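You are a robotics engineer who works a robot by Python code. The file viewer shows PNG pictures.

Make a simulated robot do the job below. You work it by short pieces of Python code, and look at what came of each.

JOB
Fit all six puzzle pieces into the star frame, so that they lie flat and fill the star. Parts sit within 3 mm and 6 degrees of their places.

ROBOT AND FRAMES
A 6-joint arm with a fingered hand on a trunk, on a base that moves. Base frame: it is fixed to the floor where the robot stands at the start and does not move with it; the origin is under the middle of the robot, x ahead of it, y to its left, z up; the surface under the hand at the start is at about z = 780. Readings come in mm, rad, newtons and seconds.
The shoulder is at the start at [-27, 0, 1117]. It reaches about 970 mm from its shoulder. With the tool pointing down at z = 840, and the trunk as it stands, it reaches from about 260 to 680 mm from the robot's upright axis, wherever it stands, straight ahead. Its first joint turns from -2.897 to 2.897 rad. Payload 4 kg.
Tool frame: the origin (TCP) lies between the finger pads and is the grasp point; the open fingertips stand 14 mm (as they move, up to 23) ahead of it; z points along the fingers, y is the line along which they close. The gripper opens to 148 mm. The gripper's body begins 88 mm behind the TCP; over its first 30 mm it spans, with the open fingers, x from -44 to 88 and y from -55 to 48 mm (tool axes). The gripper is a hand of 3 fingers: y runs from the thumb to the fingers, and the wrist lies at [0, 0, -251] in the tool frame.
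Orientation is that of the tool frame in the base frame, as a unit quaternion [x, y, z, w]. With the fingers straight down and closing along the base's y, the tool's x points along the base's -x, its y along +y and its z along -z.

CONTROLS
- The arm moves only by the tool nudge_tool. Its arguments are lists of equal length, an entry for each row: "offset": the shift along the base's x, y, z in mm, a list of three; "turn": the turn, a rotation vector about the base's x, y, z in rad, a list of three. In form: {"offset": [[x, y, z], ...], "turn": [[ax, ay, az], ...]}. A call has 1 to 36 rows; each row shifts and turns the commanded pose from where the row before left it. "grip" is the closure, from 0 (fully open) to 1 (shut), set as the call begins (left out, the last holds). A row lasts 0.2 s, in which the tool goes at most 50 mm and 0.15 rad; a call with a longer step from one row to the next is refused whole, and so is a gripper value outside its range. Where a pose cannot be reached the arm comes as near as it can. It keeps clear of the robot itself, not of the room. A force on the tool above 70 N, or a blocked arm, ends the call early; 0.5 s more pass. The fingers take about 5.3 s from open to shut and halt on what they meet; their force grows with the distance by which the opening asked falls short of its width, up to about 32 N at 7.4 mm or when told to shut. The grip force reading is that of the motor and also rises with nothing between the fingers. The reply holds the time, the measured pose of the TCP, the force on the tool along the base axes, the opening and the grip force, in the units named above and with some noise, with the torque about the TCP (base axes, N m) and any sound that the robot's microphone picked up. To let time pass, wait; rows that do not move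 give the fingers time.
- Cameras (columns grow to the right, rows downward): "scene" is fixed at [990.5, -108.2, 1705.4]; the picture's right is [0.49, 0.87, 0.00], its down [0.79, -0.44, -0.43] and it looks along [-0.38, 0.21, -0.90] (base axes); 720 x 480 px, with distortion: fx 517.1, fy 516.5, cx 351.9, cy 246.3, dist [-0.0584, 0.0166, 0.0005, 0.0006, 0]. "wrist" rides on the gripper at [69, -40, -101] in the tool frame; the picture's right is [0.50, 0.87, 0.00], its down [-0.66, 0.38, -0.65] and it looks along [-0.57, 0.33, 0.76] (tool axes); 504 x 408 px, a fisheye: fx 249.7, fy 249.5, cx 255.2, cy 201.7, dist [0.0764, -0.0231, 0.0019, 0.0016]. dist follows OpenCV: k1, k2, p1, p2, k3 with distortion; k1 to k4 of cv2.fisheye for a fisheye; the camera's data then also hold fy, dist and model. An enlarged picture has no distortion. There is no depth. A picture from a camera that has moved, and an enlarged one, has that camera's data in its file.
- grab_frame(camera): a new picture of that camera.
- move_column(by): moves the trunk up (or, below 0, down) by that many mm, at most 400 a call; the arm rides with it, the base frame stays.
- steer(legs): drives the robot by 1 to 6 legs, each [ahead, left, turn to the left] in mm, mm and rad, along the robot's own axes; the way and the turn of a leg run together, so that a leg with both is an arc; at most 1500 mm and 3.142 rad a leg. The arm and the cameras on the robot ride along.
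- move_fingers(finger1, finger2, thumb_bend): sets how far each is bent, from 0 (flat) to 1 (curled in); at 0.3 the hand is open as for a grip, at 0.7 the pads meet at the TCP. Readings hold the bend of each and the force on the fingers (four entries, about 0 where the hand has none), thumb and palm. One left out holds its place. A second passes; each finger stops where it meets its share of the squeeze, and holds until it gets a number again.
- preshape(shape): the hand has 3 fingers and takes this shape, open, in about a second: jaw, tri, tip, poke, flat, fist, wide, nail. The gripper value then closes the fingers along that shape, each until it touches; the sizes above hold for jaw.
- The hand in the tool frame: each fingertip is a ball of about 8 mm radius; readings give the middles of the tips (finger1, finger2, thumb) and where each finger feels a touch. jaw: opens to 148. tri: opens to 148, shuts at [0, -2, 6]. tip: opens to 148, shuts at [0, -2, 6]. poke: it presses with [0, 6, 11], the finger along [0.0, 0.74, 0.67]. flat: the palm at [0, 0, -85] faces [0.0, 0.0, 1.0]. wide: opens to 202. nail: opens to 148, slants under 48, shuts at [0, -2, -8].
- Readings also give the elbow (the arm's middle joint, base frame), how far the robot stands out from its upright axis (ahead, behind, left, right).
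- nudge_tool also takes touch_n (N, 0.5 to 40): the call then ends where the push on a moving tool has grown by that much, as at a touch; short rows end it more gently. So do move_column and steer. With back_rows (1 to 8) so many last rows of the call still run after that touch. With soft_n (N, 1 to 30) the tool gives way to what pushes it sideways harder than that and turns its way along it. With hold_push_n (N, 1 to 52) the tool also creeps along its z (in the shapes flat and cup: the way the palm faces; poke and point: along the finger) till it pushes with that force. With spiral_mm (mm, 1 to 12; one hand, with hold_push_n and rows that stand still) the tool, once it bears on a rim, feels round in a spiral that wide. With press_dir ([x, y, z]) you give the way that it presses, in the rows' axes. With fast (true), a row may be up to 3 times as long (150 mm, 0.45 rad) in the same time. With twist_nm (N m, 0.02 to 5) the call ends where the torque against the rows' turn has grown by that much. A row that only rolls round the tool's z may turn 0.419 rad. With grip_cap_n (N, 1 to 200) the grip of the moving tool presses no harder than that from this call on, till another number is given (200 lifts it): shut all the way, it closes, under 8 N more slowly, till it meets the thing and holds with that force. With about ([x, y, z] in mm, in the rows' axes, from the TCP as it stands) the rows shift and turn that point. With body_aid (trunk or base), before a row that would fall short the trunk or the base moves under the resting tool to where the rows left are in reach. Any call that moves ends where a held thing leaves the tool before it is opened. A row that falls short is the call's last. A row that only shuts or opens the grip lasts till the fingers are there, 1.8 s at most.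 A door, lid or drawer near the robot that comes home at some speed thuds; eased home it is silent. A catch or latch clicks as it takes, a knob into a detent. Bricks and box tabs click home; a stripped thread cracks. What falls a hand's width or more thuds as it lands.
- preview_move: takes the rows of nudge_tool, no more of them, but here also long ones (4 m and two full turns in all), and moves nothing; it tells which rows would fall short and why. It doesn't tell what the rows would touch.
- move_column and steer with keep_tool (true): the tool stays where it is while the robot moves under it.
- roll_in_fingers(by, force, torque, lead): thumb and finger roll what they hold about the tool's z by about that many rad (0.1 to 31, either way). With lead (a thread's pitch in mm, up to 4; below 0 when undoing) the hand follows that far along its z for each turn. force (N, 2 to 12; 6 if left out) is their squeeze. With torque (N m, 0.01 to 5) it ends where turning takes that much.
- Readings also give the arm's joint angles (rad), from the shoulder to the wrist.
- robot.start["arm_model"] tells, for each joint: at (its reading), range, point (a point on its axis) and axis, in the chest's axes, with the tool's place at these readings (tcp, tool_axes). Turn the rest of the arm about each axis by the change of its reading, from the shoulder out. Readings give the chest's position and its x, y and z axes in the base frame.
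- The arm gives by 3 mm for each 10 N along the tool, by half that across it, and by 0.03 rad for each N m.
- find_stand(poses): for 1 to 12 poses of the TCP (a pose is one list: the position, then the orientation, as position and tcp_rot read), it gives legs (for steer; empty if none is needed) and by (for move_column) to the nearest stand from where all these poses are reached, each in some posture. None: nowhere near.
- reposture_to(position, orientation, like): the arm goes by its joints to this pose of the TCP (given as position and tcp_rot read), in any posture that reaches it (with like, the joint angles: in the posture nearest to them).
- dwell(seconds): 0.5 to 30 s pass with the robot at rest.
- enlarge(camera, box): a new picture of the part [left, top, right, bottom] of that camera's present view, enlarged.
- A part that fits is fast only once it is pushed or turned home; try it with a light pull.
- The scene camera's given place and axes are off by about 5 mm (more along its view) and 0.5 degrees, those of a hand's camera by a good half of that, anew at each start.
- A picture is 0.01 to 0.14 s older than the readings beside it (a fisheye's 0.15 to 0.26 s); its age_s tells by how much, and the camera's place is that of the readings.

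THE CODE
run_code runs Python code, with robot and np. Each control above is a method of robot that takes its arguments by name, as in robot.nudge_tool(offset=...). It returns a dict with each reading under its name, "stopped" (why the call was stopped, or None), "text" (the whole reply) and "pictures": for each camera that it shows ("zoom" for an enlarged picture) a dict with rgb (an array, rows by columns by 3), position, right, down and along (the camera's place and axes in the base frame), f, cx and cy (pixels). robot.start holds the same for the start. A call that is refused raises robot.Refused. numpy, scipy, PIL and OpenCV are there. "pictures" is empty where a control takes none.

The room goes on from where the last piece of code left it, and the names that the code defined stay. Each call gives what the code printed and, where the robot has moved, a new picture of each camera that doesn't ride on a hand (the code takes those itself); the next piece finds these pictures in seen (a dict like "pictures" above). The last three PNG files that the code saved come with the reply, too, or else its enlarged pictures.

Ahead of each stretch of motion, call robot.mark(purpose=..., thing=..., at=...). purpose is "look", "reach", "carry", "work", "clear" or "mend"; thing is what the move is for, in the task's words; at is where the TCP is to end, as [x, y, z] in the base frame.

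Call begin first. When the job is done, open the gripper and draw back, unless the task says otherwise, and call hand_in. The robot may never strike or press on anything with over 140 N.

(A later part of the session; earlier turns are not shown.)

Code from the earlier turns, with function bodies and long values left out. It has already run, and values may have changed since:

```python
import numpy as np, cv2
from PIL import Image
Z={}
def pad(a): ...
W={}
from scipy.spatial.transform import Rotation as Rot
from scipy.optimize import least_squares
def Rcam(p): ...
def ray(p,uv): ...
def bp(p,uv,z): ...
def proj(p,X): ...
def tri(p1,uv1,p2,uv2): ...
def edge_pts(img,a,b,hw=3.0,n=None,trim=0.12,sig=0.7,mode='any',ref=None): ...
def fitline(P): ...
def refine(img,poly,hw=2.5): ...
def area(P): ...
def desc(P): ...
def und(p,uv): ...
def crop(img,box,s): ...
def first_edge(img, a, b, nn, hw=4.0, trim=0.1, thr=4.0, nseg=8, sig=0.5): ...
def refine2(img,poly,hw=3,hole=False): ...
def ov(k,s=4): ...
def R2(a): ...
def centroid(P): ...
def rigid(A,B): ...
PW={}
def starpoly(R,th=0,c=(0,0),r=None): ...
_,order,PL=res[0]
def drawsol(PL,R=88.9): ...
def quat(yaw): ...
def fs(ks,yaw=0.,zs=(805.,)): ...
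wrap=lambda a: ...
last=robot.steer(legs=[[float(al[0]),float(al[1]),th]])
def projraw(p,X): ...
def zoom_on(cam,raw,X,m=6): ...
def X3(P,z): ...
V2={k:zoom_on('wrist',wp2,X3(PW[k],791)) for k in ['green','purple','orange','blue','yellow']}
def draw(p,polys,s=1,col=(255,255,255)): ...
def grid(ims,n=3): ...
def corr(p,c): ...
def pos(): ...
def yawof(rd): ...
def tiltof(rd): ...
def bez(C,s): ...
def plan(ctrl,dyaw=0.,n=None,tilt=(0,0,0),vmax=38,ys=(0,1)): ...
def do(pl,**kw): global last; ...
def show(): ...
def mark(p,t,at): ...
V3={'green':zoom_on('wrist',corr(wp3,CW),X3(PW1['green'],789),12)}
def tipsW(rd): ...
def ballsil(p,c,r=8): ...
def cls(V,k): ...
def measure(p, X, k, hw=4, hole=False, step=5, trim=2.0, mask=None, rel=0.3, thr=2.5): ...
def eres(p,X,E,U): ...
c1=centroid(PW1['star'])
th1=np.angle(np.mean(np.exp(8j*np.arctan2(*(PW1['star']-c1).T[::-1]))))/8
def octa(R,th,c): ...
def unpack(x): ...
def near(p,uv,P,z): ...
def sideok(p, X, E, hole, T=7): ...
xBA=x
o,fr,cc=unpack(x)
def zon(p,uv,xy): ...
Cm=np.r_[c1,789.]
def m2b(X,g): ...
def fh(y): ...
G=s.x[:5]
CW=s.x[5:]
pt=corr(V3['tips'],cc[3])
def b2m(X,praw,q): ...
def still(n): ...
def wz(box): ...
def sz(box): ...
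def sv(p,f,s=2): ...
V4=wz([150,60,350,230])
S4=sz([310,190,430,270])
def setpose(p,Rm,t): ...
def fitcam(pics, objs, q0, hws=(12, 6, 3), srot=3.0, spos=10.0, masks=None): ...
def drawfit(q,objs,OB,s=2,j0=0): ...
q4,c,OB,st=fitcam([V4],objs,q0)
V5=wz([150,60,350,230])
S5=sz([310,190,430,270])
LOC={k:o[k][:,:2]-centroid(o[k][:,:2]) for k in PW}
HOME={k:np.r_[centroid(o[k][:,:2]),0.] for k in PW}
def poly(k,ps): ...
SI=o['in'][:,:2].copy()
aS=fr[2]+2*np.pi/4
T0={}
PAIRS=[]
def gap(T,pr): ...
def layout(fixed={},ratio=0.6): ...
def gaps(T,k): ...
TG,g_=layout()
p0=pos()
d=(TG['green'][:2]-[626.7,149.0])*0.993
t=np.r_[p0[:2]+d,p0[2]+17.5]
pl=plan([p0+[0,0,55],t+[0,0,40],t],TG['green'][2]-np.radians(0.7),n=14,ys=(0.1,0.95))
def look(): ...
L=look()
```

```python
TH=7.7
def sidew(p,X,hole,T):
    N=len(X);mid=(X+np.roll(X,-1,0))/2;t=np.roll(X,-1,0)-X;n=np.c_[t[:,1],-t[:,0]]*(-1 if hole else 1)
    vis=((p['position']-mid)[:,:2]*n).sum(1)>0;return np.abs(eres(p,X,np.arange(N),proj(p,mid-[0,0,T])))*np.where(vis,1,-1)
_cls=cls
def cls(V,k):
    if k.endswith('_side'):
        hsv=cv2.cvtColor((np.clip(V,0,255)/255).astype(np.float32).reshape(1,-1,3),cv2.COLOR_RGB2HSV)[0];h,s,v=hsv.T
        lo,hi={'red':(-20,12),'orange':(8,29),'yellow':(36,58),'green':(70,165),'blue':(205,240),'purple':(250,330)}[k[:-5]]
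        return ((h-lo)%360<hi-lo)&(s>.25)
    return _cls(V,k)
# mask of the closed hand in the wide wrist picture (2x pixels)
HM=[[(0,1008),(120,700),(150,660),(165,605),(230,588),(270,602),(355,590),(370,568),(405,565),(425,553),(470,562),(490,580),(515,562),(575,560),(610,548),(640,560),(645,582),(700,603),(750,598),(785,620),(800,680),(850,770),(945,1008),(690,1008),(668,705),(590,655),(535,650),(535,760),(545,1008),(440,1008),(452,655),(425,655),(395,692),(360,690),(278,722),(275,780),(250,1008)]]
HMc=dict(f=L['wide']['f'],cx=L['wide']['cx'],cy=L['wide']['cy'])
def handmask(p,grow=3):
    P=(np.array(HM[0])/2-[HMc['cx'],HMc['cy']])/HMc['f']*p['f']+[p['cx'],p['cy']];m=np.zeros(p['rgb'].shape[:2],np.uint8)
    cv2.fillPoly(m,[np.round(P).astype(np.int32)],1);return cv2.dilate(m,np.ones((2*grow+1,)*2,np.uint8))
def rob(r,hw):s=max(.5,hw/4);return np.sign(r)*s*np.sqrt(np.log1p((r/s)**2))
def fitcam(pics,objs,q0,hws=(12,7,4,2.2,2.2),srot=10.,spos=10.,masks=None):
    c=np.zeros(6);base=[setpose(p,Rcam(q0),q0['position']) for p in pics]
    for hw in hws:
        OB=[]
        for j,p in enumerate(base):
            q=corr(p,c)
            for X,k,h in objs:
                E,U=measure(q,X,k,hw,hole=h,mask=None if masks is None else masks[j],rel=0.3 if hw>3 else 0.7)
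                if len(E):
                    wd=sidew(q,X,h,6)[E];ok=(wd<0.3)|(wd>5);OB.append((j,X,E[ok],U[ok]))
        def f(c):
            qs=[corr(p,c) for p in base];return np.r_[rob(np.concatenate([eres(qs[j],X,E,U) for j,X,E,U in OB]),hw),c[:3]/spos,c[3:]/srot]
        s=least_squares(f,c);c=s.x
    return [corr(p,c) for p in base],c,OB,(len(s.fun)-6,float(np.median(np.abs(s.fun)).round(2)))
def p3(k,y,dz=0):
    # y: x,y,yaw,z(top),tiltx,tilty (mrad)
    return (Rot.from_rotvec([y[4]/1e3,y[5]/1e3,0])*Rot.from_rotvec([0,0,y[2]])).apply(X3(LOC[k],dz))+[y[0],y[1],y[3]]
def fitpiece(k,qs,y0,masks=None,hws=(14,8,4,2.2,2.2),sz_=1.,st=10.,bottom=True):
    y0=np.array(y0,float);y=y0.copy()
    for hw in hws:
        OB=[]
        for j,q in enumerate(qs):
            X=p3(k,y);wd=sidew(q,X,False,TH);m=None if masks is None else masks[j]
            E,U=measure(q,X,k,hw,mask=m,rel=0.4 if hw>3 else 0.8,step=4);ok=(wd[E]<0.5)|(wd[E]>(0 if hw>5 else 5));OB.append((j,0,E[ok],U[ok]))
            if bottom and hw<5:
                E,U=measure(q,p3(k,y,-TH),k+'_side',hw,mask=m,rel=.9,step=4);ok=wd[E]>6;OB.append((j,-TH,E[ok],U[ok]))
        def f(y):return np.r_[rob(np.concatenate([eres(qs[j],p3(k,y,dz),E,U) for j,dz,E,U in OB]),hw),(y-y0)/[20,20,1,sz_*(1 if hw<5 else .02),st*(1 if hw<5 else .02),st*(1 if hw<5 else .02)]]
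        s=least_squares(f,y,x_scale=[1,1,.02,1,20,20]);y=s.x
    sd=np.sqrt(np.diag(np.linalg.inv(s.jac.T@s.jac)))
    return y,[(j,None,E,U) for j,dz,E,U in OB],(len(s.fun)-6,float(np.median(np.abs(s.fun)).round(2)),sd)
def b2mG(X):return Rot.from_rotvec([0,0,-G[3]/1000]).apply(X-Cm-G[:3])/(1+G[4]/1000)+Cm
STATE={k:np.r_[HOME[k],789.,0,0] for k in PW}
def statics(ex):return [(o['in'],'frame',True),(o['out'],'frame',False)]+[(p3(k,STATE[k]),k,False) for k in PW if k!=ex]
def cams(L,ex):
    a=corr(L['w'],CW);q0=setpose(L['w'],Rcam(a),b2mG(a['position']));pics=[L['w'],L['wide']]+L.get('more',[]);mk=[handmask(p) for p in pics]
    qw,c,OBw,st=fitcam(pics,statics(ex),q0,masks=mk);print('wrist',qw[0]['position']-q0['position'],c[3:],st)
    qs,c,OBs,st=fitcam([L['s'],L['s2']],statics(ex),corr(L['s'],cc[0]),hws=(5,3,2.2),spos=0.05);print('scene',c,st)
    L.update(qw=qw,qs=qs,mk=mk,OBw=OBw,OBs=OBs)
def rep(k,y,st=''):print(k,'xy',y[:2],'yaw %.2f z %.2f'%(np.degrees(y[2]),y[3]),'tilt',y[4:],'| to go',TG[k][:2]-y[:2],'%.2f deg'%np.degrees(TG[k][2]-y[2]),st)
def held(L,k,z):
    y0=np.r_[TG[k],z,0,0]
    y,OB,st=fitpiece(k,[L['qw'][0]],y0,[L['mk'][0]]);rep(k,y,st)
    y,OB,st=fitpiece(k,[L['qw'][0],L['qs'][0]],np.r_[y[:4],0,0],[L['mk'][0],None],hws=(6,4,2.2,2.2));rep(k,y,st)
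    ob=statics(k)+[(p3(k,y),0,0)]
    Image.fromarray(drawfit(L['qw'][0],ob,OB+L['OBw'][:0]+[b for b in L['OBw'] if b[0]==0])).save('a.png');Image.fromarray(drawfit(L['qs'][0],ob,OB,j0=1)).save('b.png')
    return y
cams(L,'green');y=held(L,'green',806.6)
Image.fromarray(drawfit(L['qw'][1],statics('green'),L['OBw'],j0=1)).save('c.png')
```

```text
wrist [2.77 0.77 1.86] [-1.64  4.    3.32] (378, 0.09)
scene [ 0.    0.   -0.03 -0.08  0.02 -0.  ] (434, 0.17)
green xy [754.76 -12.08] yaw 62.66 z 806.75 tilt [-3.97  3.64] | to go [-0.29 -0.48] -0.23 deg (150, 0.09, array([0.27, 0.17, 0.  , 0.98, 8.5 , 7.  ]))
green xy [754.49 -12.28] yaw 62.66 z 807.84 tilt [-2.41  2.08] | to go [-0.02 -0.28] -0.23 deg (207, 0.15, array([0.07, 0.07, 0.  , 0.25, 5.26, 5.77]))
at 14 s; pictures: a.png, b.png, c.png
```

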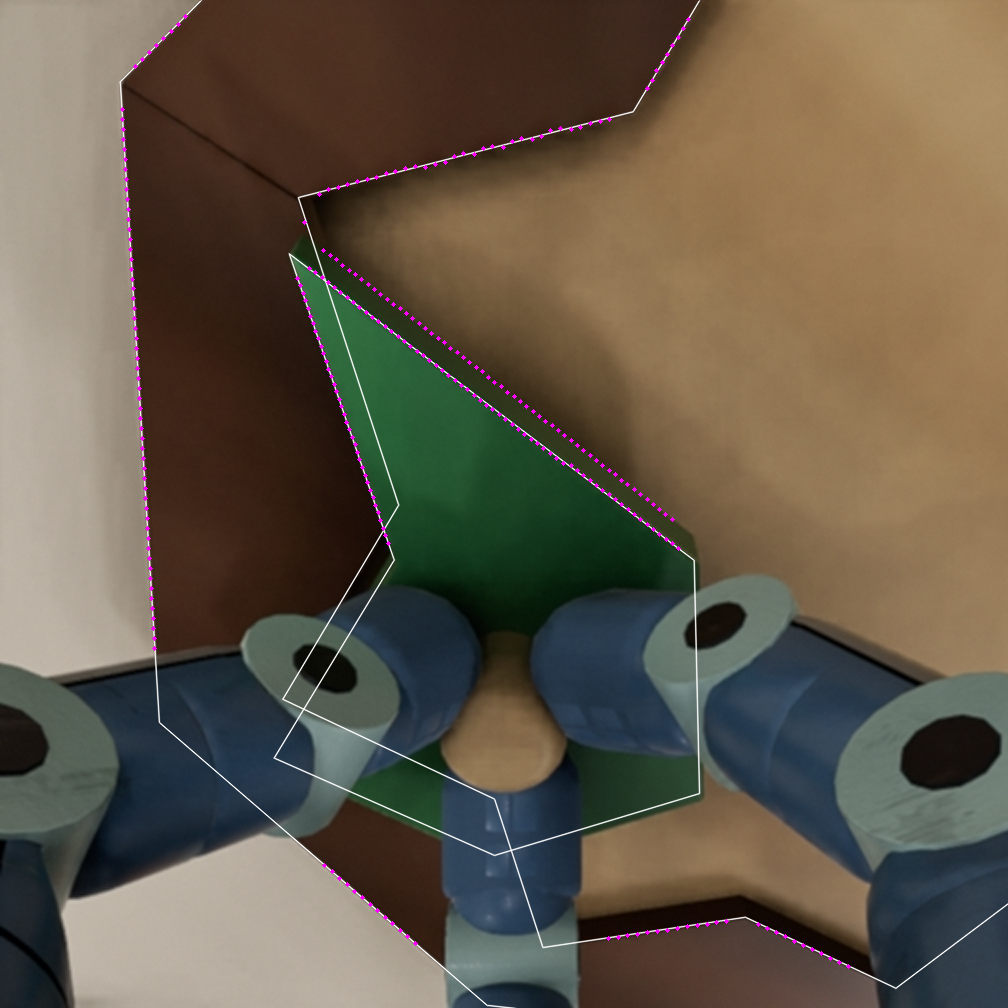

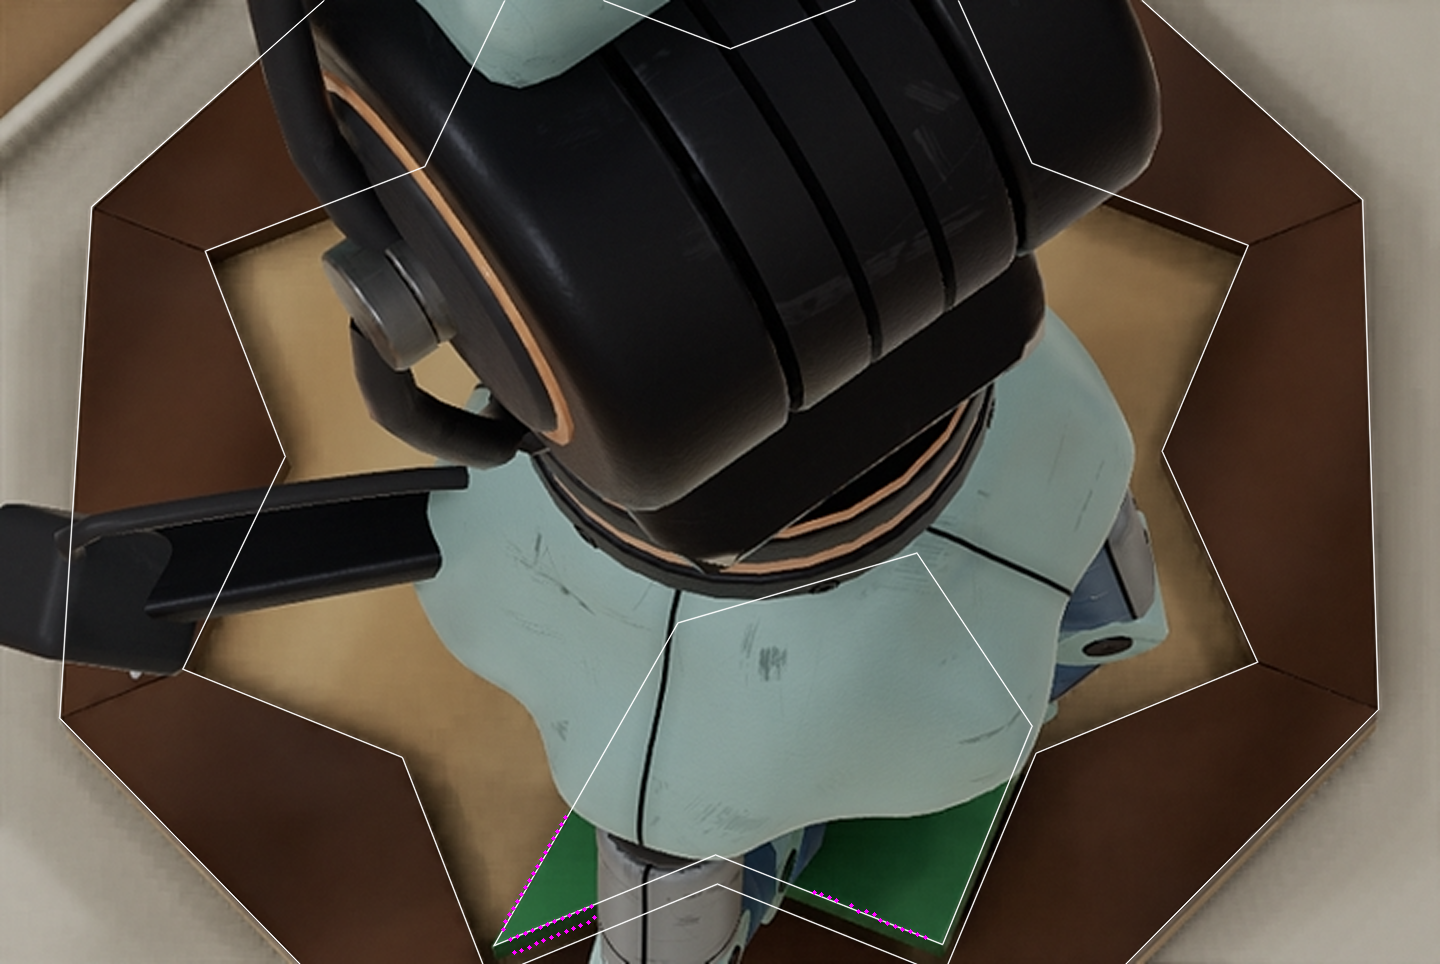

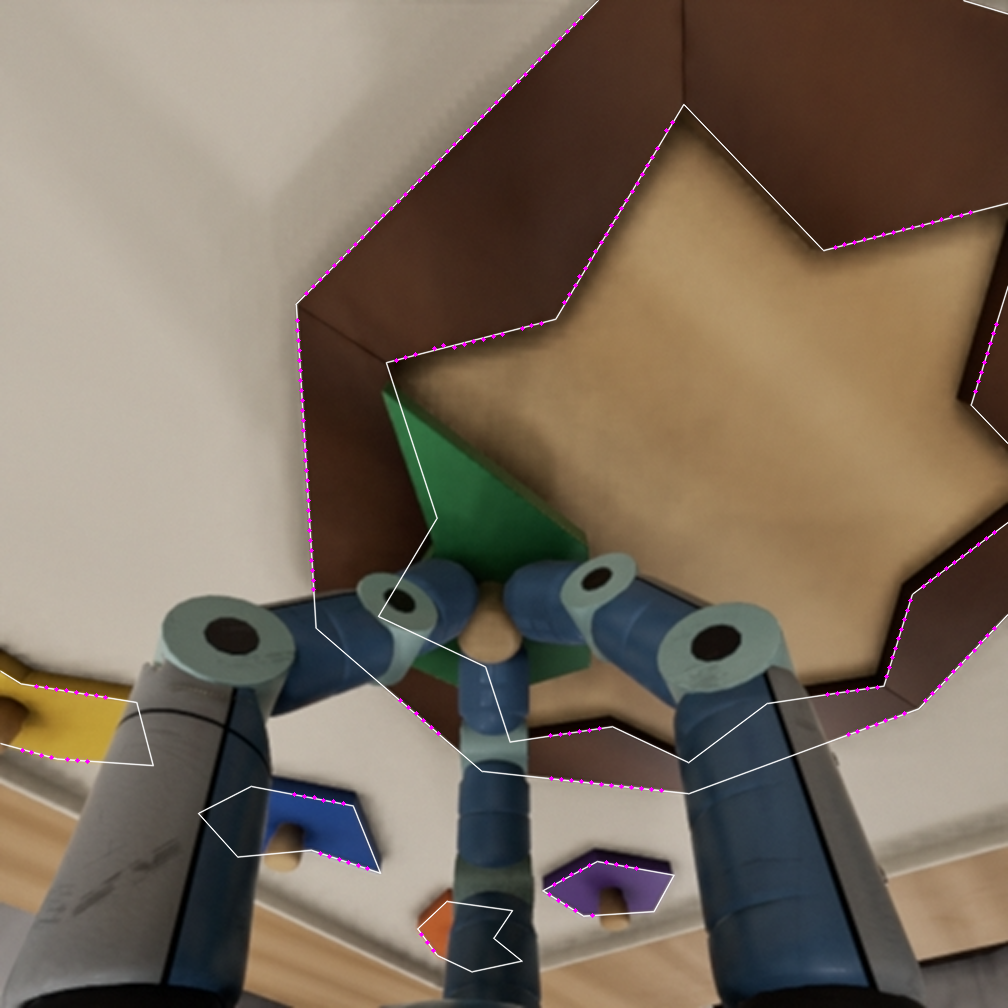

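```python
def edgerep(k,q,y,m=None,hw=5):
    for dz,c in ((0,k),(-TH,k+'_side')):
        X=p3(k,y,dz);E,U=measure(q,X,c,hw,mask=m,rel=.8,step=4);r=eres(q,X,E,U);wd=sidew(q,p3(k,y),False,TH)
        print(dz,[(int(i),int((E==i).sum()),round(float(np.median(r[E==i])),2),round(float(wd[i]),1)) for i in np.unique(E)])
edgerep('green',L['qw'][0],y,L['mk'][0]);edgerep('green',L['qw'][0],y);edgerep('green',L['qs'][0],y)
im=L['w']['rgb'];print(im[395,325],im[400,205],cv2.cvtColor(im[395:396,325:326].astype(np.float32)/255,cv2.COLOR_RGB2HSV))
zz=wz([210,150,294,218]);Image.fromarray(draw(setpose(zz,Rcam(L['qw'][0]),L['qw'][0]['position']),[p3('green',y)],2)).save('a.png')
zz=wz([205,85,289,153]);Image.fromarray(draw(setpose(zz,Rcam(L['qw'][0]),L['qw'][0]['position']),[p3('green',y)],2)).save('b.png')
```

```text
0 [(1, 8, 3.83, -16.5), (2, 7, 3.7, -16.6), (4, 59, -0.11, 10.7), (5, 36, -0.07, -8.2)]
-7.7 [(0, 4, -2.03, 5.0), (3, 2, 4.4, -2.8), (4, 56, 0.01, 10.7), (5, 4, -1.41, -8.2)]
0 [(1, 11, 3.8, -16.5), (2, 9, 3.71, -16.6), (3, 2, 2.59, -2.8), (4, 59, -0.11, 10.7), (5, 36, -0.07, -8.2)]
-7.7 [(0, 6, -2.02, 5.0), (1, 2, -2.59, -16.5), (3, 2, 4.4, -2.8), (4, 56, 0.01, 10.7), (5, 4, -1.41, -8.2)]
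0 [(0, 4, 0.07, 6.0), (1, 18, 3.14, 2.7), (4, 17, 0.76, -4.9), (5, 12, 0.18, 6.8)]
-7.7 [(0, 17, 0.2, 6.0), (1, 21, 0.5, 2.7), (4, 2, -2.81, -4.9)]
[36 61 42] [31 66 37] [[[134.4    0.41   0.24]]]
at 14 s; pictures: a.png, b.png
```

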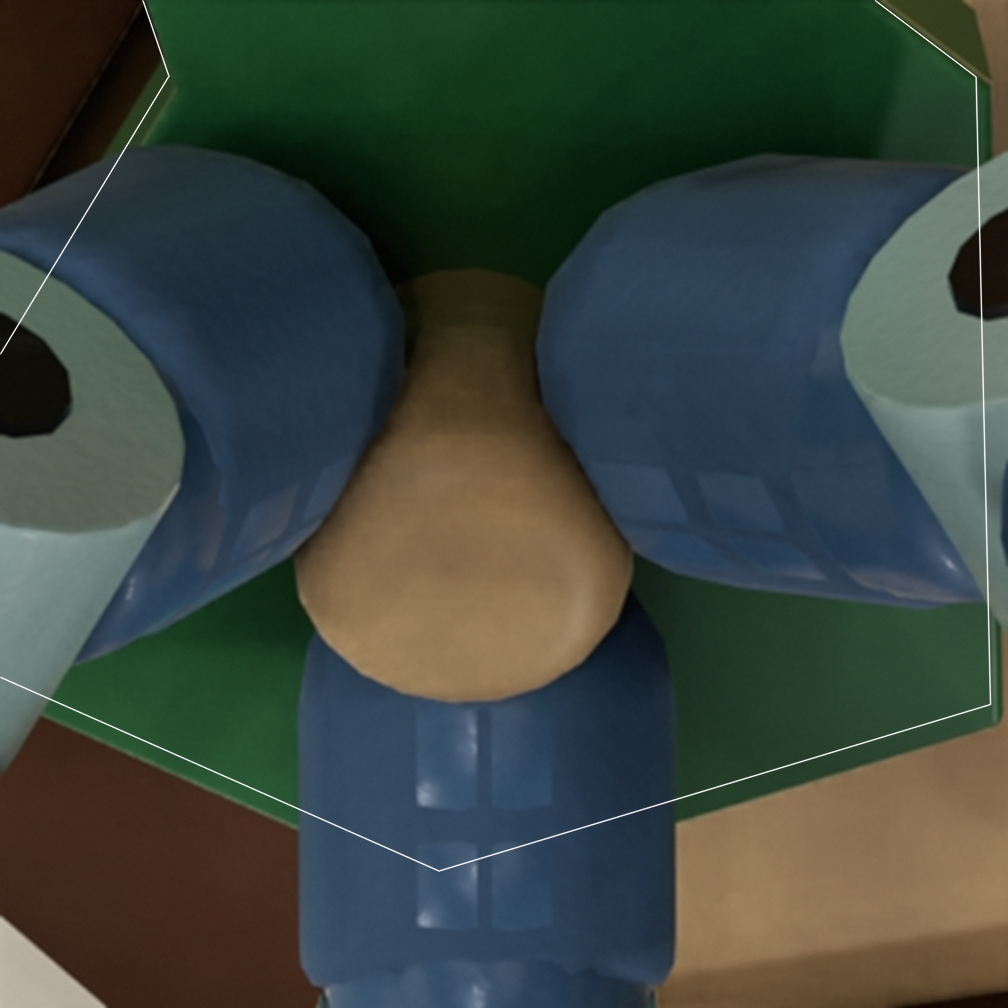

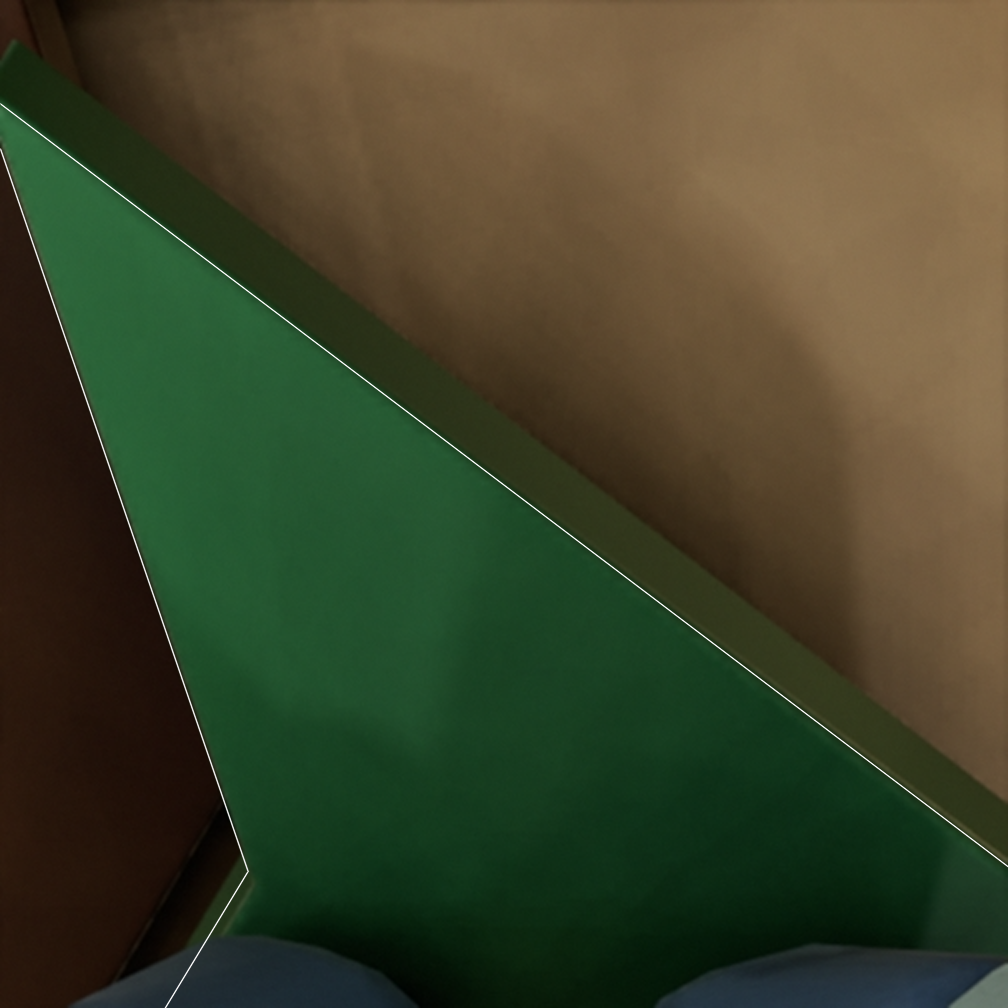

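```python
def fitpiece(k,qs,y0,masks=None,hws=(14,8,5,3,2.2),sz_=2.,st=30.,bottom=True):
    y0=np.array(y0,float);y=y0.copy()
    for hw in hws:
        OB=[]
        for j,q in enumerate(qs):
            X=p3(k,y);wd=sidew(q,X,False,TH);m=None if masks is None else masks[j]
            E,U=measure(q,X,k,hw,mask=m,rel=0.4 if hw>3 else 0.8,step=4);ok=(wd[E]<0.5)|(wd[E]>(0 if hw>8 else 5));OB.append((j,0,E[ok],U[ok]))
            if bottom and hw<5:
                E,U=measure(q,p3(k,y,-TH),k+'_side',hw,mask=m,rel=.9,step=4);ok=wd[E]>6;OB.append((j,-TH,E[ok],U[ok]))
        fz=1 if hw<9 else .01
        def f(y):return np.r_[rob(np.concatenate([eres(qs[j],p3(k,y,dz),E,U) for j,dz,E,U in OB]),hw*2),(y-y0)/[20,20,1,sz_*fz,st*fz,st*fz]]
        s=least_squares(f,y,x_scale=[1,1,.02,1,20,20]);y=s.x
    sd=np.sqrt(np.diag(np.linalg.inv(s.jac.T@s.jac)))
    return y,[(j,None,E,U) for j,dz,E,U in OB],(len(s.fun)-6,float(np.median(np.abs(s.fun)).round(2)),sd)
y=held(L,'green',807.5);edgerep('green',L['qw'][0],y,L['mk'][0]);edgerep('green',L['qs'][0],y)
print(L['qw'][0]['position'],pt['position'],q4['position'])
yh=np.r_[HOME['green'],789,0,0]
for q in (corr(Z['green'],cc[0]),corr(W['green'],cc[1]),corr(V2['green'],cc[2]),corr(V3['green'],cc[3]),q4):edgerep('green',q,yh,hw=3)
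```

```text
green xy [753.87 -12.68] yaw 62.43 z 810.24 tilt [-10.91  -8.8 ] | to go [0.6  0.12] 0.00 deg (165, 0.11, array([0.11, 0.11, 0.  , 0.34, 9.26, 5.8 ]))
green xy [754.29 -12.46] yaw 62.91 z 808.97 tilt [21.11  3.13] | to go [ 0.18 -0.1 ] -0.48 deg (218, 0.29, array([0.06, 0.06, 0.  , 0.13, 3.05, 5.3 ]))
0 [(1, 8, 1.03, -16.7), (2, 7, -0.02, -16.9), (4, 59, -0.48, 10.8), (5, 36, -0.25, -8.2)]
-7.7 [(0, 4, -1.04, 4.9), (1, 1, -4.9, -16.7), (3, 3, 4.23, -2.8), (4, 57, 0.18, 10.8), (5, 4, -1.42, -8.2)]
0 [(0, 7, 1.35, 6.0), (1, 17, 4.42, 2.7), (4, 17, 0.36, -4.9), (5, 13, 0.2, 6.8)]
-7.7 [(0, 19, 1.51, 6.0), (1, 20, 1.48, 2.7), (4, 6, 4.99, -4.9)]
[725.03 -87.38 926.88] [549.05 140.63 945.37] [545.66 137.63 909.96]
0 [(0, 22, 0.46, 1.8), (1, 24, 0.2, 9.6), (2, 20, 1.34, 3.8), (3, 24, 0.02, -8.7), (4, 39, 0.25, -10.5), (5, 22, 0.21, 8.5)]
-7.7 [(0, 22, -1.33, 1.8), (1, 24, 0.41, 9.6), (2, 19, -2.44, 3.8), (4, 3, 0.95, -10.5), (5, 22, -0.03, 8.5)]
0 [(0, 24, 0.08, 14.2), (1, 19, 0.03, -9.1), (2, 21, 0.14, -15.4), (3, 21, 0.26, -10.0), (4, 33, 0.25, 4.7), (5, 19, 0.89, 7.1)]
-7.7 [(0, 24, -0.76, 14.2), (3, 1, -2.09, -10.0), (4, 8, 0.66, 4.7), (5, 21, -0.14, 7.1)]
0 [(0, 27, -0.34, 8.2), (1, 23, -0.49, 6.4), (2, 18, 0.48, -5.0), (3, 24, -0.23, -11.3), (4, 44, 0.1, -11.3), (5, 31, 0.53, 11.1)]
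-7.7 [(0, 27, -0.1, 8.2), (1, 22, 0.67, 6.4), (3, 3, 0.18, -11.3), (4, 3, 0.81, -11.3), (5, 31, -0.15, 11.1)]
0 [(0, 27, 0.07, 4.5), (1, 15, -0.05, -17.3), (2, 20, -0.09, -17.6), (3, 23, 0.21, -2.9), (4, 74, -0.12, 9.7), (5, 47, -0.12, -7.5)]
-7.7 [(2, 1, -3.04, -17.6), (3, 12, 2.83, -2.9), (4, 71, 1.02, 9.7), (5, 3, -0.55, -7.5)]
0 [(1, 21, -0.36, -16.1), (2, 8, -0.13, -16.4), (3, 8, 0.92, -3.4), (4, 45, 1.63, 10.1), (5, 25, -0.09, -7.3)]
-7.7 [(0, 1, -1.54, 5.5), (1, 2, 2.16, -16.1), (2, 2, -1.17, -16.4), (4, 42, 2.24, 10.1), (5, 2, -0.7, -7.3)]
at 14 s; pictures: a.png, b.png
```

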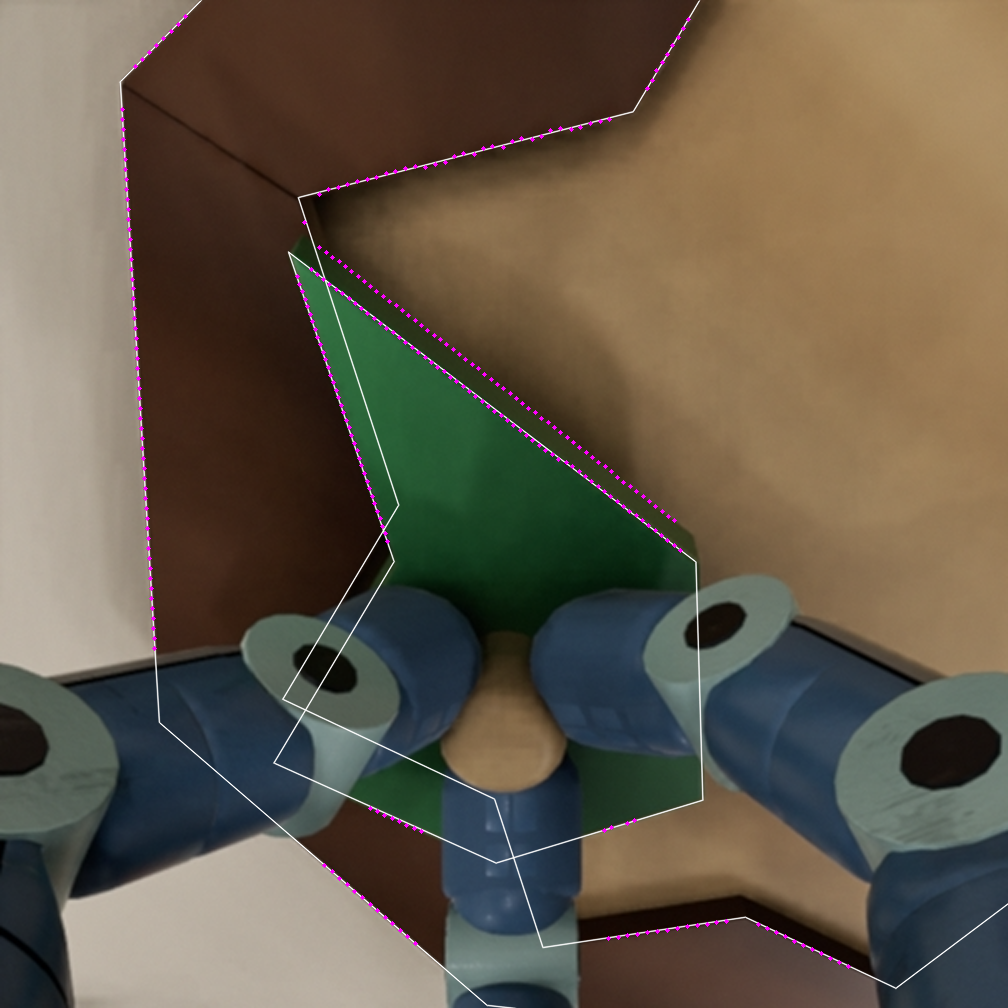

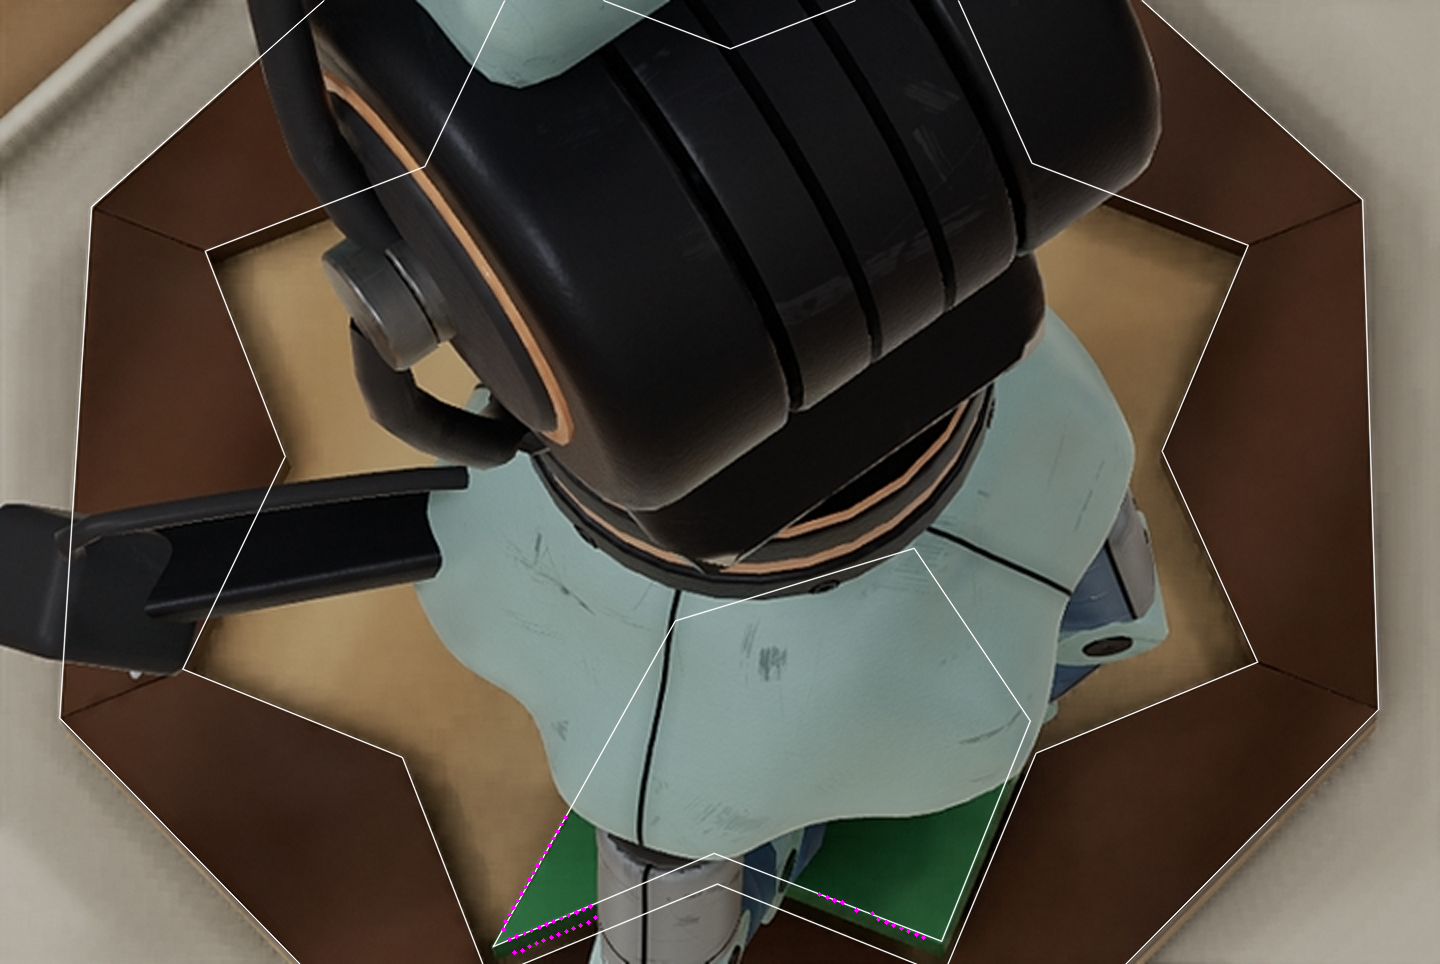

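```python
def cvec(p,q):
    R=Rcam(p);return np.r_[R.T@(q['position']-p['position']),Rot.from_matrix(R.T@Rcam(q)).as_rotvec()*1000]
views=[list(Z.values()),[W['star'],W['green'],W['low']],list(V2.values()),[V3['green'],V3['star'],V3['blue']],[V4],[L['w'],L['wide']]]
x=np.r_[xBA,cvec(V4,setpose(V4,Rcam(pt),q4['position'])),cvec(L['w'],L['qw'][0])];x[-12:-6]=cvec(V4,q4);ex=np.array([7.7,0.1,0.0])
for hw in (3.5,2.5,2):
    o_,fr_,cc_=unpack(x);OB=[]
    for vi,vs in enumerate(views):
        for p in vs:
            q=corr(p,cc_[vi]);m=handmask(p) if vi==5 else None
            for k,X in o_.items():
                if vi==5 and k=='green':continue
                wd=sidew(q,X,k=='in',7.7 if k in PW else 6);sc_=q['f']/((X.mean(0)-q['position'])@q['along'])
                E,U=measure(q,X,k if k in PW else 'frame',hw,hole=k=='in',rel=.8,mask=m)
                if len(E):
                    for ty,ok in ((0,wd[E]<0.3),(1 if k in PW else 3,wd[E]>5)):
                        if ok.any():OB.append((vi,p,k,E[ok],U[ok],ty,sc_))
                if k in PW:
                    E,U=measure(q,X-[0,0,ex[0]],k+'_side',hw,rel=.95,mask=m);ok=wd[E]>6
                    if ok.any():OB.append((vi,p,k,E[ok],U[ok],2,sc_))
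    def f(z,split=False):
        o,fr,cc=unpack(z[3:]);ca={};r=[]
        for vi,p,k,E,U,ty,sc_ in OB:
            if id(p) not in ca:ca[id(p)]=corr(p,cc[vi])
            r.append(eres(ca[id(p)],o[k]-[0,0,z[0]*(ty==2)],E,U)+(z[1]*sc_ if ty==1 else z[2]*sc_*(-1 if k=='in' else 1) if ty==3 else 0))
        if split:return r
        a,b=ca[id(V3['green'])],ca[id(V4)]
        return np.r_[rob(np.concatenate(r),2),(fr[:2]-c1)*10,(fr[2]-th1)*1000,(fr[5]-108.8)*10,Rot.from_matrix(Rcam(a).T@Rcam(b)).as_rotvec()*1000/2,(a['position'][2]-b['position'][2]-37.2)*10]
    s2=least_squares(f,np.r_[ex,x],x_scale='jac',max_nfev=12);ex,x=s2.x[:3],s2.x[3:];print(len(s2.fun),np.median(np.abs(s2.fun)),ex)
o_,fr_,cc_=unpack(x);print(fr_);print(cc_)
for b,r in zip(OB,f(s2.x,True)):
    if b[2]=='green':print(b[0],b[5],[(int(i),round(float(np.median(r[b[3]==i])),2)) for i in np.unique(b[3])])
for k in PW:print(k,area(o_[k][:,:2]),area(o[k][:,:2]))
print([corr(views[i][0],cc_[i])['position'] for i in (3,4,5)])
```

```text
5052 0.11589220406032136 [7.39 0.17 0.18]
5046 0.11486010815677902 [7.4  0.15 0.17]
5043 0.11488321845497865 [7.41 0.15 0.17]
[702.53   1.11  -0.11  88.81  67.99 108.83 794.25]
[[ 3.63  4.26 -7.04 -9.21  5.77 -4.24]
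 [ 3.48 -1.03 -1.69 -1.05 -3.39  3.96]
 [ 4.46  0.33 -1.9   0.4  -6.39  1.4 ]
 [ 6.47 -1.32  1.29 -1.85 -3.58  6.57]
 [ 3.18 -0.31 -1.   -4.56 -5.14  5.75]
 [ 0.61  0.09 -0.59 -1.95 -0.95  8.51]]
0 0 [(3, 0.0), (4, 0.22)]
0 1 [(1, 0.02), (5, 0.32)]
0 2 [(1, 0.15), (5, -0.02)]
0 1 [(1, -0.11)]
0 2 [(1, 0.01)]
0 1 [(1, -0.06)]
0 2 [(1, -0.07)]
1 0 [(1, 0.0), (2, 0.11), (3, 0.18)]
1 1 [(0, 0.32), (5, 1.06)]
1 2 [(0, -0.44), (5, -0.1)]
2 0 [(2, 0.05), (3, -0.15), (4, 0.03)]
2 1 [(0, -0.07), (1, -0.54), (5, 0.5)]
2 2 [(0, 0.09), (1, 0.32), (5, -0.19)]
2 0 [(2, 0.02), (3, -0.16)]
2 1 [(5, 0.43)]
2 2 [(5, -0.06)]
3 0 [(1, 0.05), (2, -0.05), (3, 0.29), (5, -0.04)]
3 1 [(4, -0.49)]
3 2 [(4, 0.37)]
4 0 [(1, -0.15), (2, -0.53), (3, -1.49), (5, -0.11)]
4 1 [(4, -0.09)]
4 2 [(4, -0.11)]
red -277910235618586.16 2207.885881354079
green 2786.9899445595074 2767.827736811436
purple 2531.004154866081 2520.3005027285617
orange 3522.5916280356614 3503.705992916235
blue 3121.1854333898664 3091.656855878122
yellow 3583.271687360193 3559.3593845213873
[array([549.22, 140.64, 945.76]), array([546.17, 137.97, 908.66]), array([725.02, -87.21, 927.3 ])]
at 14 s; pictures: none, as the robot has not moved
```

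```python
def inflate(P,d):
    e=np.roll(P,-1,0)-P;n=np.c_[e[:,1],-e[:,0]]/np.linalg.norm(e,axis=1)[:,None];m=np.roll(n,1,0);return P+d*(n+m)/(1+(n*m).sum(1))[:,None]
redP=inflate(bp(corr(Z['red'],cc_[0]),proj(corr(Z['red'],cc[0]),o['red']),789)[:,:2],0.08);x[:10]=redP.ravel();xBA2=x.copy()
o,fr,cc=unpack(x);TH=7.45
LOC={k:o[k][:,:2]-centroid(o[k][:,:2]) for k in PW};HOME={k:np.r_[centroid(o[k][:,:2]),0.] for k in PW};STATE={k:np.r_[HOME[k],789.,0,0] for k in PW};SI=o['in'][:,:2].copy()
TG,g_=layout();print(g_)
for k in PW:print(k,TG[k][:2],np.degrees(TG[k][2]));gaps(TG,k)
cams(L,'green');y=held(L,'green',807.8);edgerep('green',L['qw'][0],y,L['mk'][0]);edgerep('green',L['qs'][0],y)
q4=corr(V4,cc[4]);q5=setpose(V5,Rcam(q4),q4['position'])
y5,OB,st=fitpiece('green',[q5,corr(S5,cc[0])],STATE['green']+[.8,0,.01,0,0,0],[handmask(V5),None]);print(y5-STATE['green'],st)
```

```text
0.9581904023774557
red [668.91  41.99] 17.472129020985744
    0 purple [0.92 1.08]    1 orange [0.9  0.98]    2 frame [0.78 0.48]    3 frame [0.57 0.59]    4 yellow [0.99 0.96]
green [754.44 -12.6 ] 62.45805265071877
    0 frame [0.54 0.6 ]    1 frame [0.56 0.54]    2 orange [0.94 0.95]    3 purple [0.97 0.91]    4 blue [0.9  0.93]    5 frame [0.58 0.5 ]
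purple [702.95   1.61] 47.48439172198109
    0 green [0.91 0.97]    1 orange [1.05 1.06]    2 red [1.08 0.92]    3 yellow [0.87 1.07]    4 blue [1.11 1.05]
orange [727.66  47.89] -105.48845192372123
    0 red [0.98 0.9 ]    1 purple [1.06 1.05]    2 green [0.95 0.94]    3 frame [0.64 0.59]    4 frame [0.57 0.58]    5 frame [0.6  0.61]    6 frame [0.63 0.67]
blue [708.89 -50.64] -131.50822581985733
    0 yellow [0.76 0.78]    1 frame [0.7  0.64]    2 frame [0.5  0.52]    3 frame [0.6  0.57]    4 green [0.93 0.9 ]    5 purple [1.05 1.11]
yellow [652.14 -14.87] -18.48071478576886
    0 frame [0.49 0.56]    1 frame [0.61 0.59]    2 blue [0.78 0.76]    3 purple [1.08 0.87]    4 red [0.96 0.99]    5 frame [0.49 0.41]    6 frame [0.61 0.47]
wrist [2.71 0.99 2.21] [-0.08  2.95  3.68] (380, 0.11)
scene [-0.    0.   -0.   -0.05 -0.02 -0.17] (432, 0.13)
green xy [753.84 -12.56] yaw 62.19 z 810.52 tilt [-23.59  -6.3 ] | to go [ 0.6  -0.04] 0.27 deg (167, 0.13, array([0.11, 0.12, 0.  , 0.35, 9.13, 5.66]))
green xy [754.33 -12.21] yaw 62.85 z 808.81 tilt [14.96 11.03] | to go [ 0.1  -0.39] -0.39 deg (219, 0.27, array([0.05, 0.06, 0.  , 0.12, 2.8 , 5.6 ]))
0 [(1, 7, 1.62, -16.0), (2, 7, 0.07, -16.3), (4, 59, -0.39, 10.4), (5, 36, -0.22, -8.0)]
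-7.45 [(0, 3, -0.36, 4.8), (1, 1, -4.49, -16.0), (3, 3, 3.79, -2.8), (4, 57, 0.2, 10.4), (5, 4, -1.47, -8.0)]
0 [(0, 7, 1.08, 5.8), (1, 18, 3.6, 2.7), (4, 17, 0.29, -4.8), (5, 12, 0.04, 6.6)]
-7.45 [(0, 20, 1.69, 5.8), (1, 20, 0.89, 2.7), (4, 14, 4.81, -4.8)]
[ 0.3  -1.56 -0.01  2.8   6.11 35.52] (161, 0.53, array([0.07, 0.09, 0.  , 0.16, 5.86, 5.09]))
at 14 s; pictures: a.png, b.png
```

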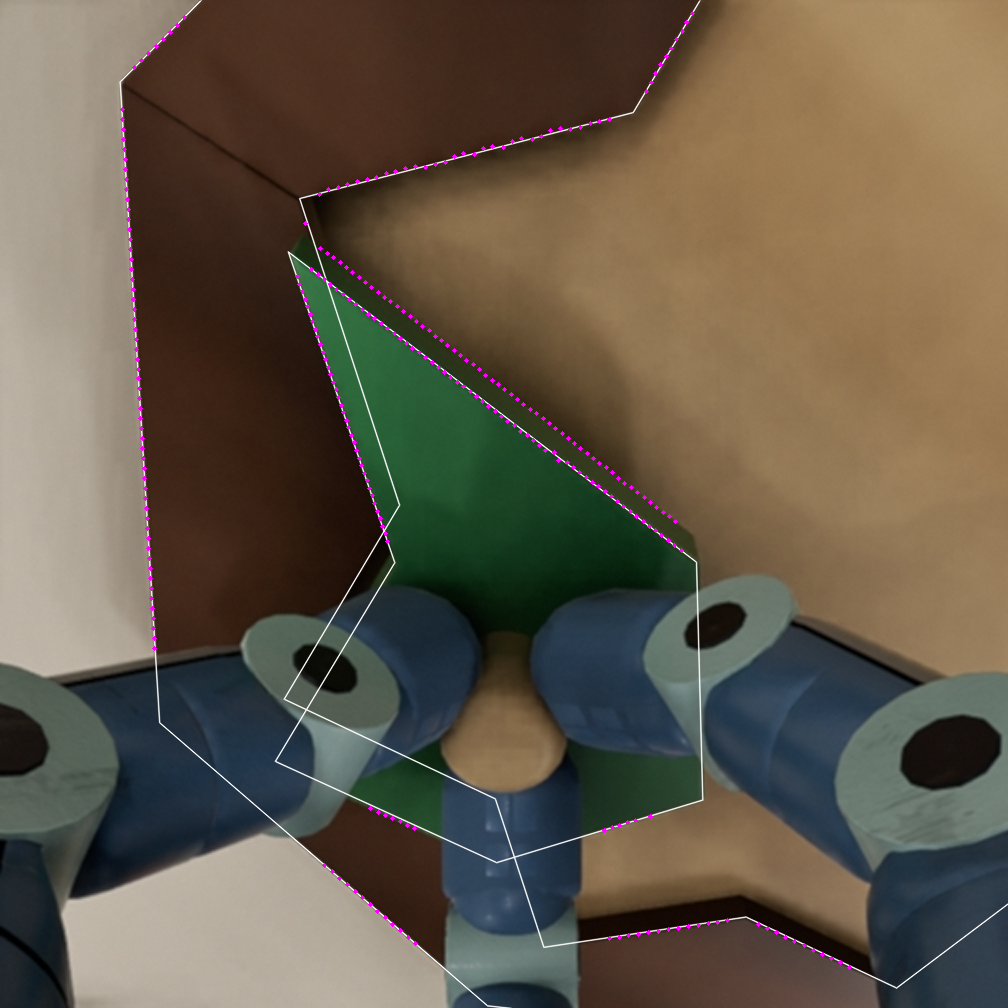

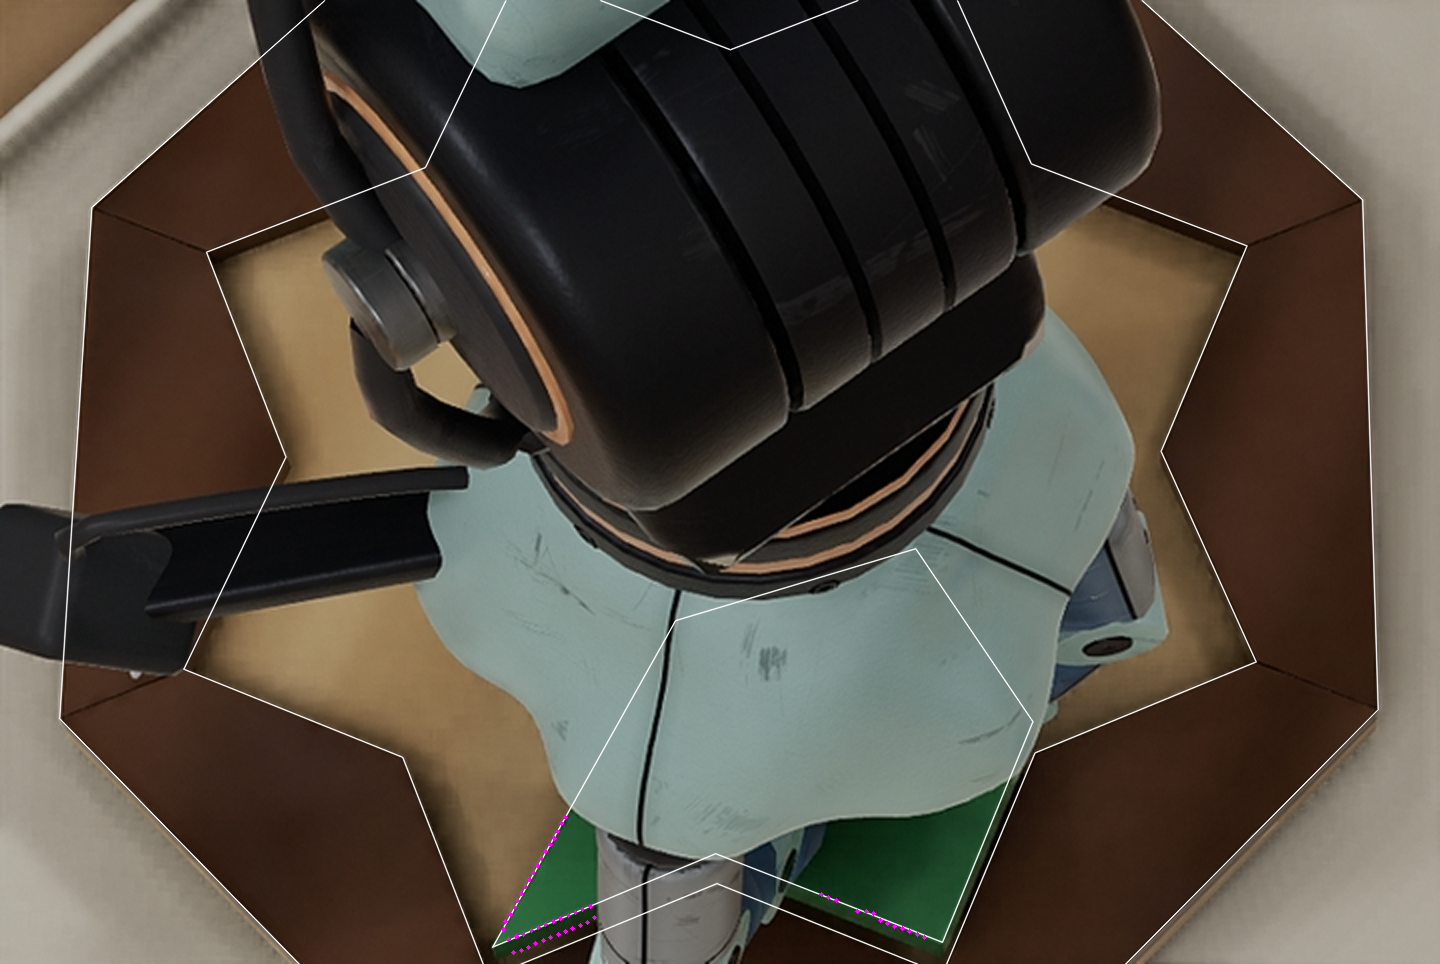

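```python
for p in (V4,V5,L['w'],S4,S5,Z['star'],L['s2']):print(p['f'],p['cx'],p['cy'])
for p in (V4,V5,L['w']):
    q=setpose(p,Rcam(q4),q4['position']);m=None if p is V4 else handmask(p)
    for kw in (dict(sz_=.01,st=.1),dict(sz_=5,st=.1),dict(sz_=5,st=100)):
        y5,OB,st=fitpiece('green',[q],STATE['green']+(0 if p is V4 else np.array([.8,0,.01,0,0,0])),[m],**kw);print((y5-STATE['green'])*[1,1,57.3,1,1,1],st[:2]);
    edgerep('green',q,y5,m)
Image.fromarray(grid([crop(p['rgb'],(130,100,370,440),2.4) for p in (V4,V5,L['w'])])).save('a.png')
Image.fromarray(grid([crop(p['rgb'],(240,200,480,400),3.2) for p in (S4,S5)],2)).save('b.png')
```

```text
546.8 266.3 398.9
546.8 266.3 398.9
546.8 266.3 398.9
3097.3 251.2 339.0
3097.3 251.2 339.0
2056.6 480.0 1.9
2056.6 480.0 1.9
[ 0.04 -0.1  -0.09 -0.   -0.    0.01] (132, 0.31)
[ 0.28 -0.08 -0.09 -0.47 -0.    0.  ] (141, 0.26)
[ -0.13  -0.12  -0.74   0.68 -10.27  29.47] (146, 0.13)
0 [(1, 21, 0.03, -15.8), (2, 7, 0.1, -16.0), (3, 8, -0.45, -3.7), (4, 45, -0.03, 10.0), (5, 25, -0.01, -7.3)]
-7.45 [(0, 1, -1.61, 5.6), (1, 2, -0.93, -15.8), (2, 3, 1.42, -16.0), (3, 4, 2.44, -3.7), (4, 54, 0.16, 10.0), (5, 3, 0.57, -7.3)]
[ 1.21 -1.46  0.5   0.    0.    0.  ] (120, 0.42)
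[ 0.93 -1.41  0.16  1.53  0.    0.  ] (121, 0.4)
[ -0.78  -1.29  -1.19   5.18 -18.44  74.33] (141, 0.47)
0 [(1, 8, 0.19, -16.4), (2, 11, -0.24, -16.5), (3, 1, 1.43, -4.0), (4, 50, -0.07, 10.9), (5, 32, -0.01, -8.2)]
-7.45 [(0, 1, -1.99, 6.0), (3, 2, -3.89, -4.0), (4, 50, 0.55, 10.9), (5, 4, -0.34, -8.2)]
[ 1.01 -1.33  1.04  0.    0.    0.  ] (151, 0.2)
[ 0.22 -0.89  1.01  2.85 -0.    0.  ] (165, 0.16)
[ -0.02  -0.87   0.58   3.42 -19.59  16.21] (167, 0.12)
0 [(1, 8, 0.07, -16.4), (2, 7, -0.07, -16.4), (4, 60, 0.03, 10.7), (5, 37, 0.01, -8.2)]
-7.45 [(0, 3, 0.31, 5.3), (3, 3, 1.73, -3.2), (4, 58, 0.01, 10.7), (5, 3, -0.41, -8.2)]
at 14 s; pictures: a.png, b.png
```

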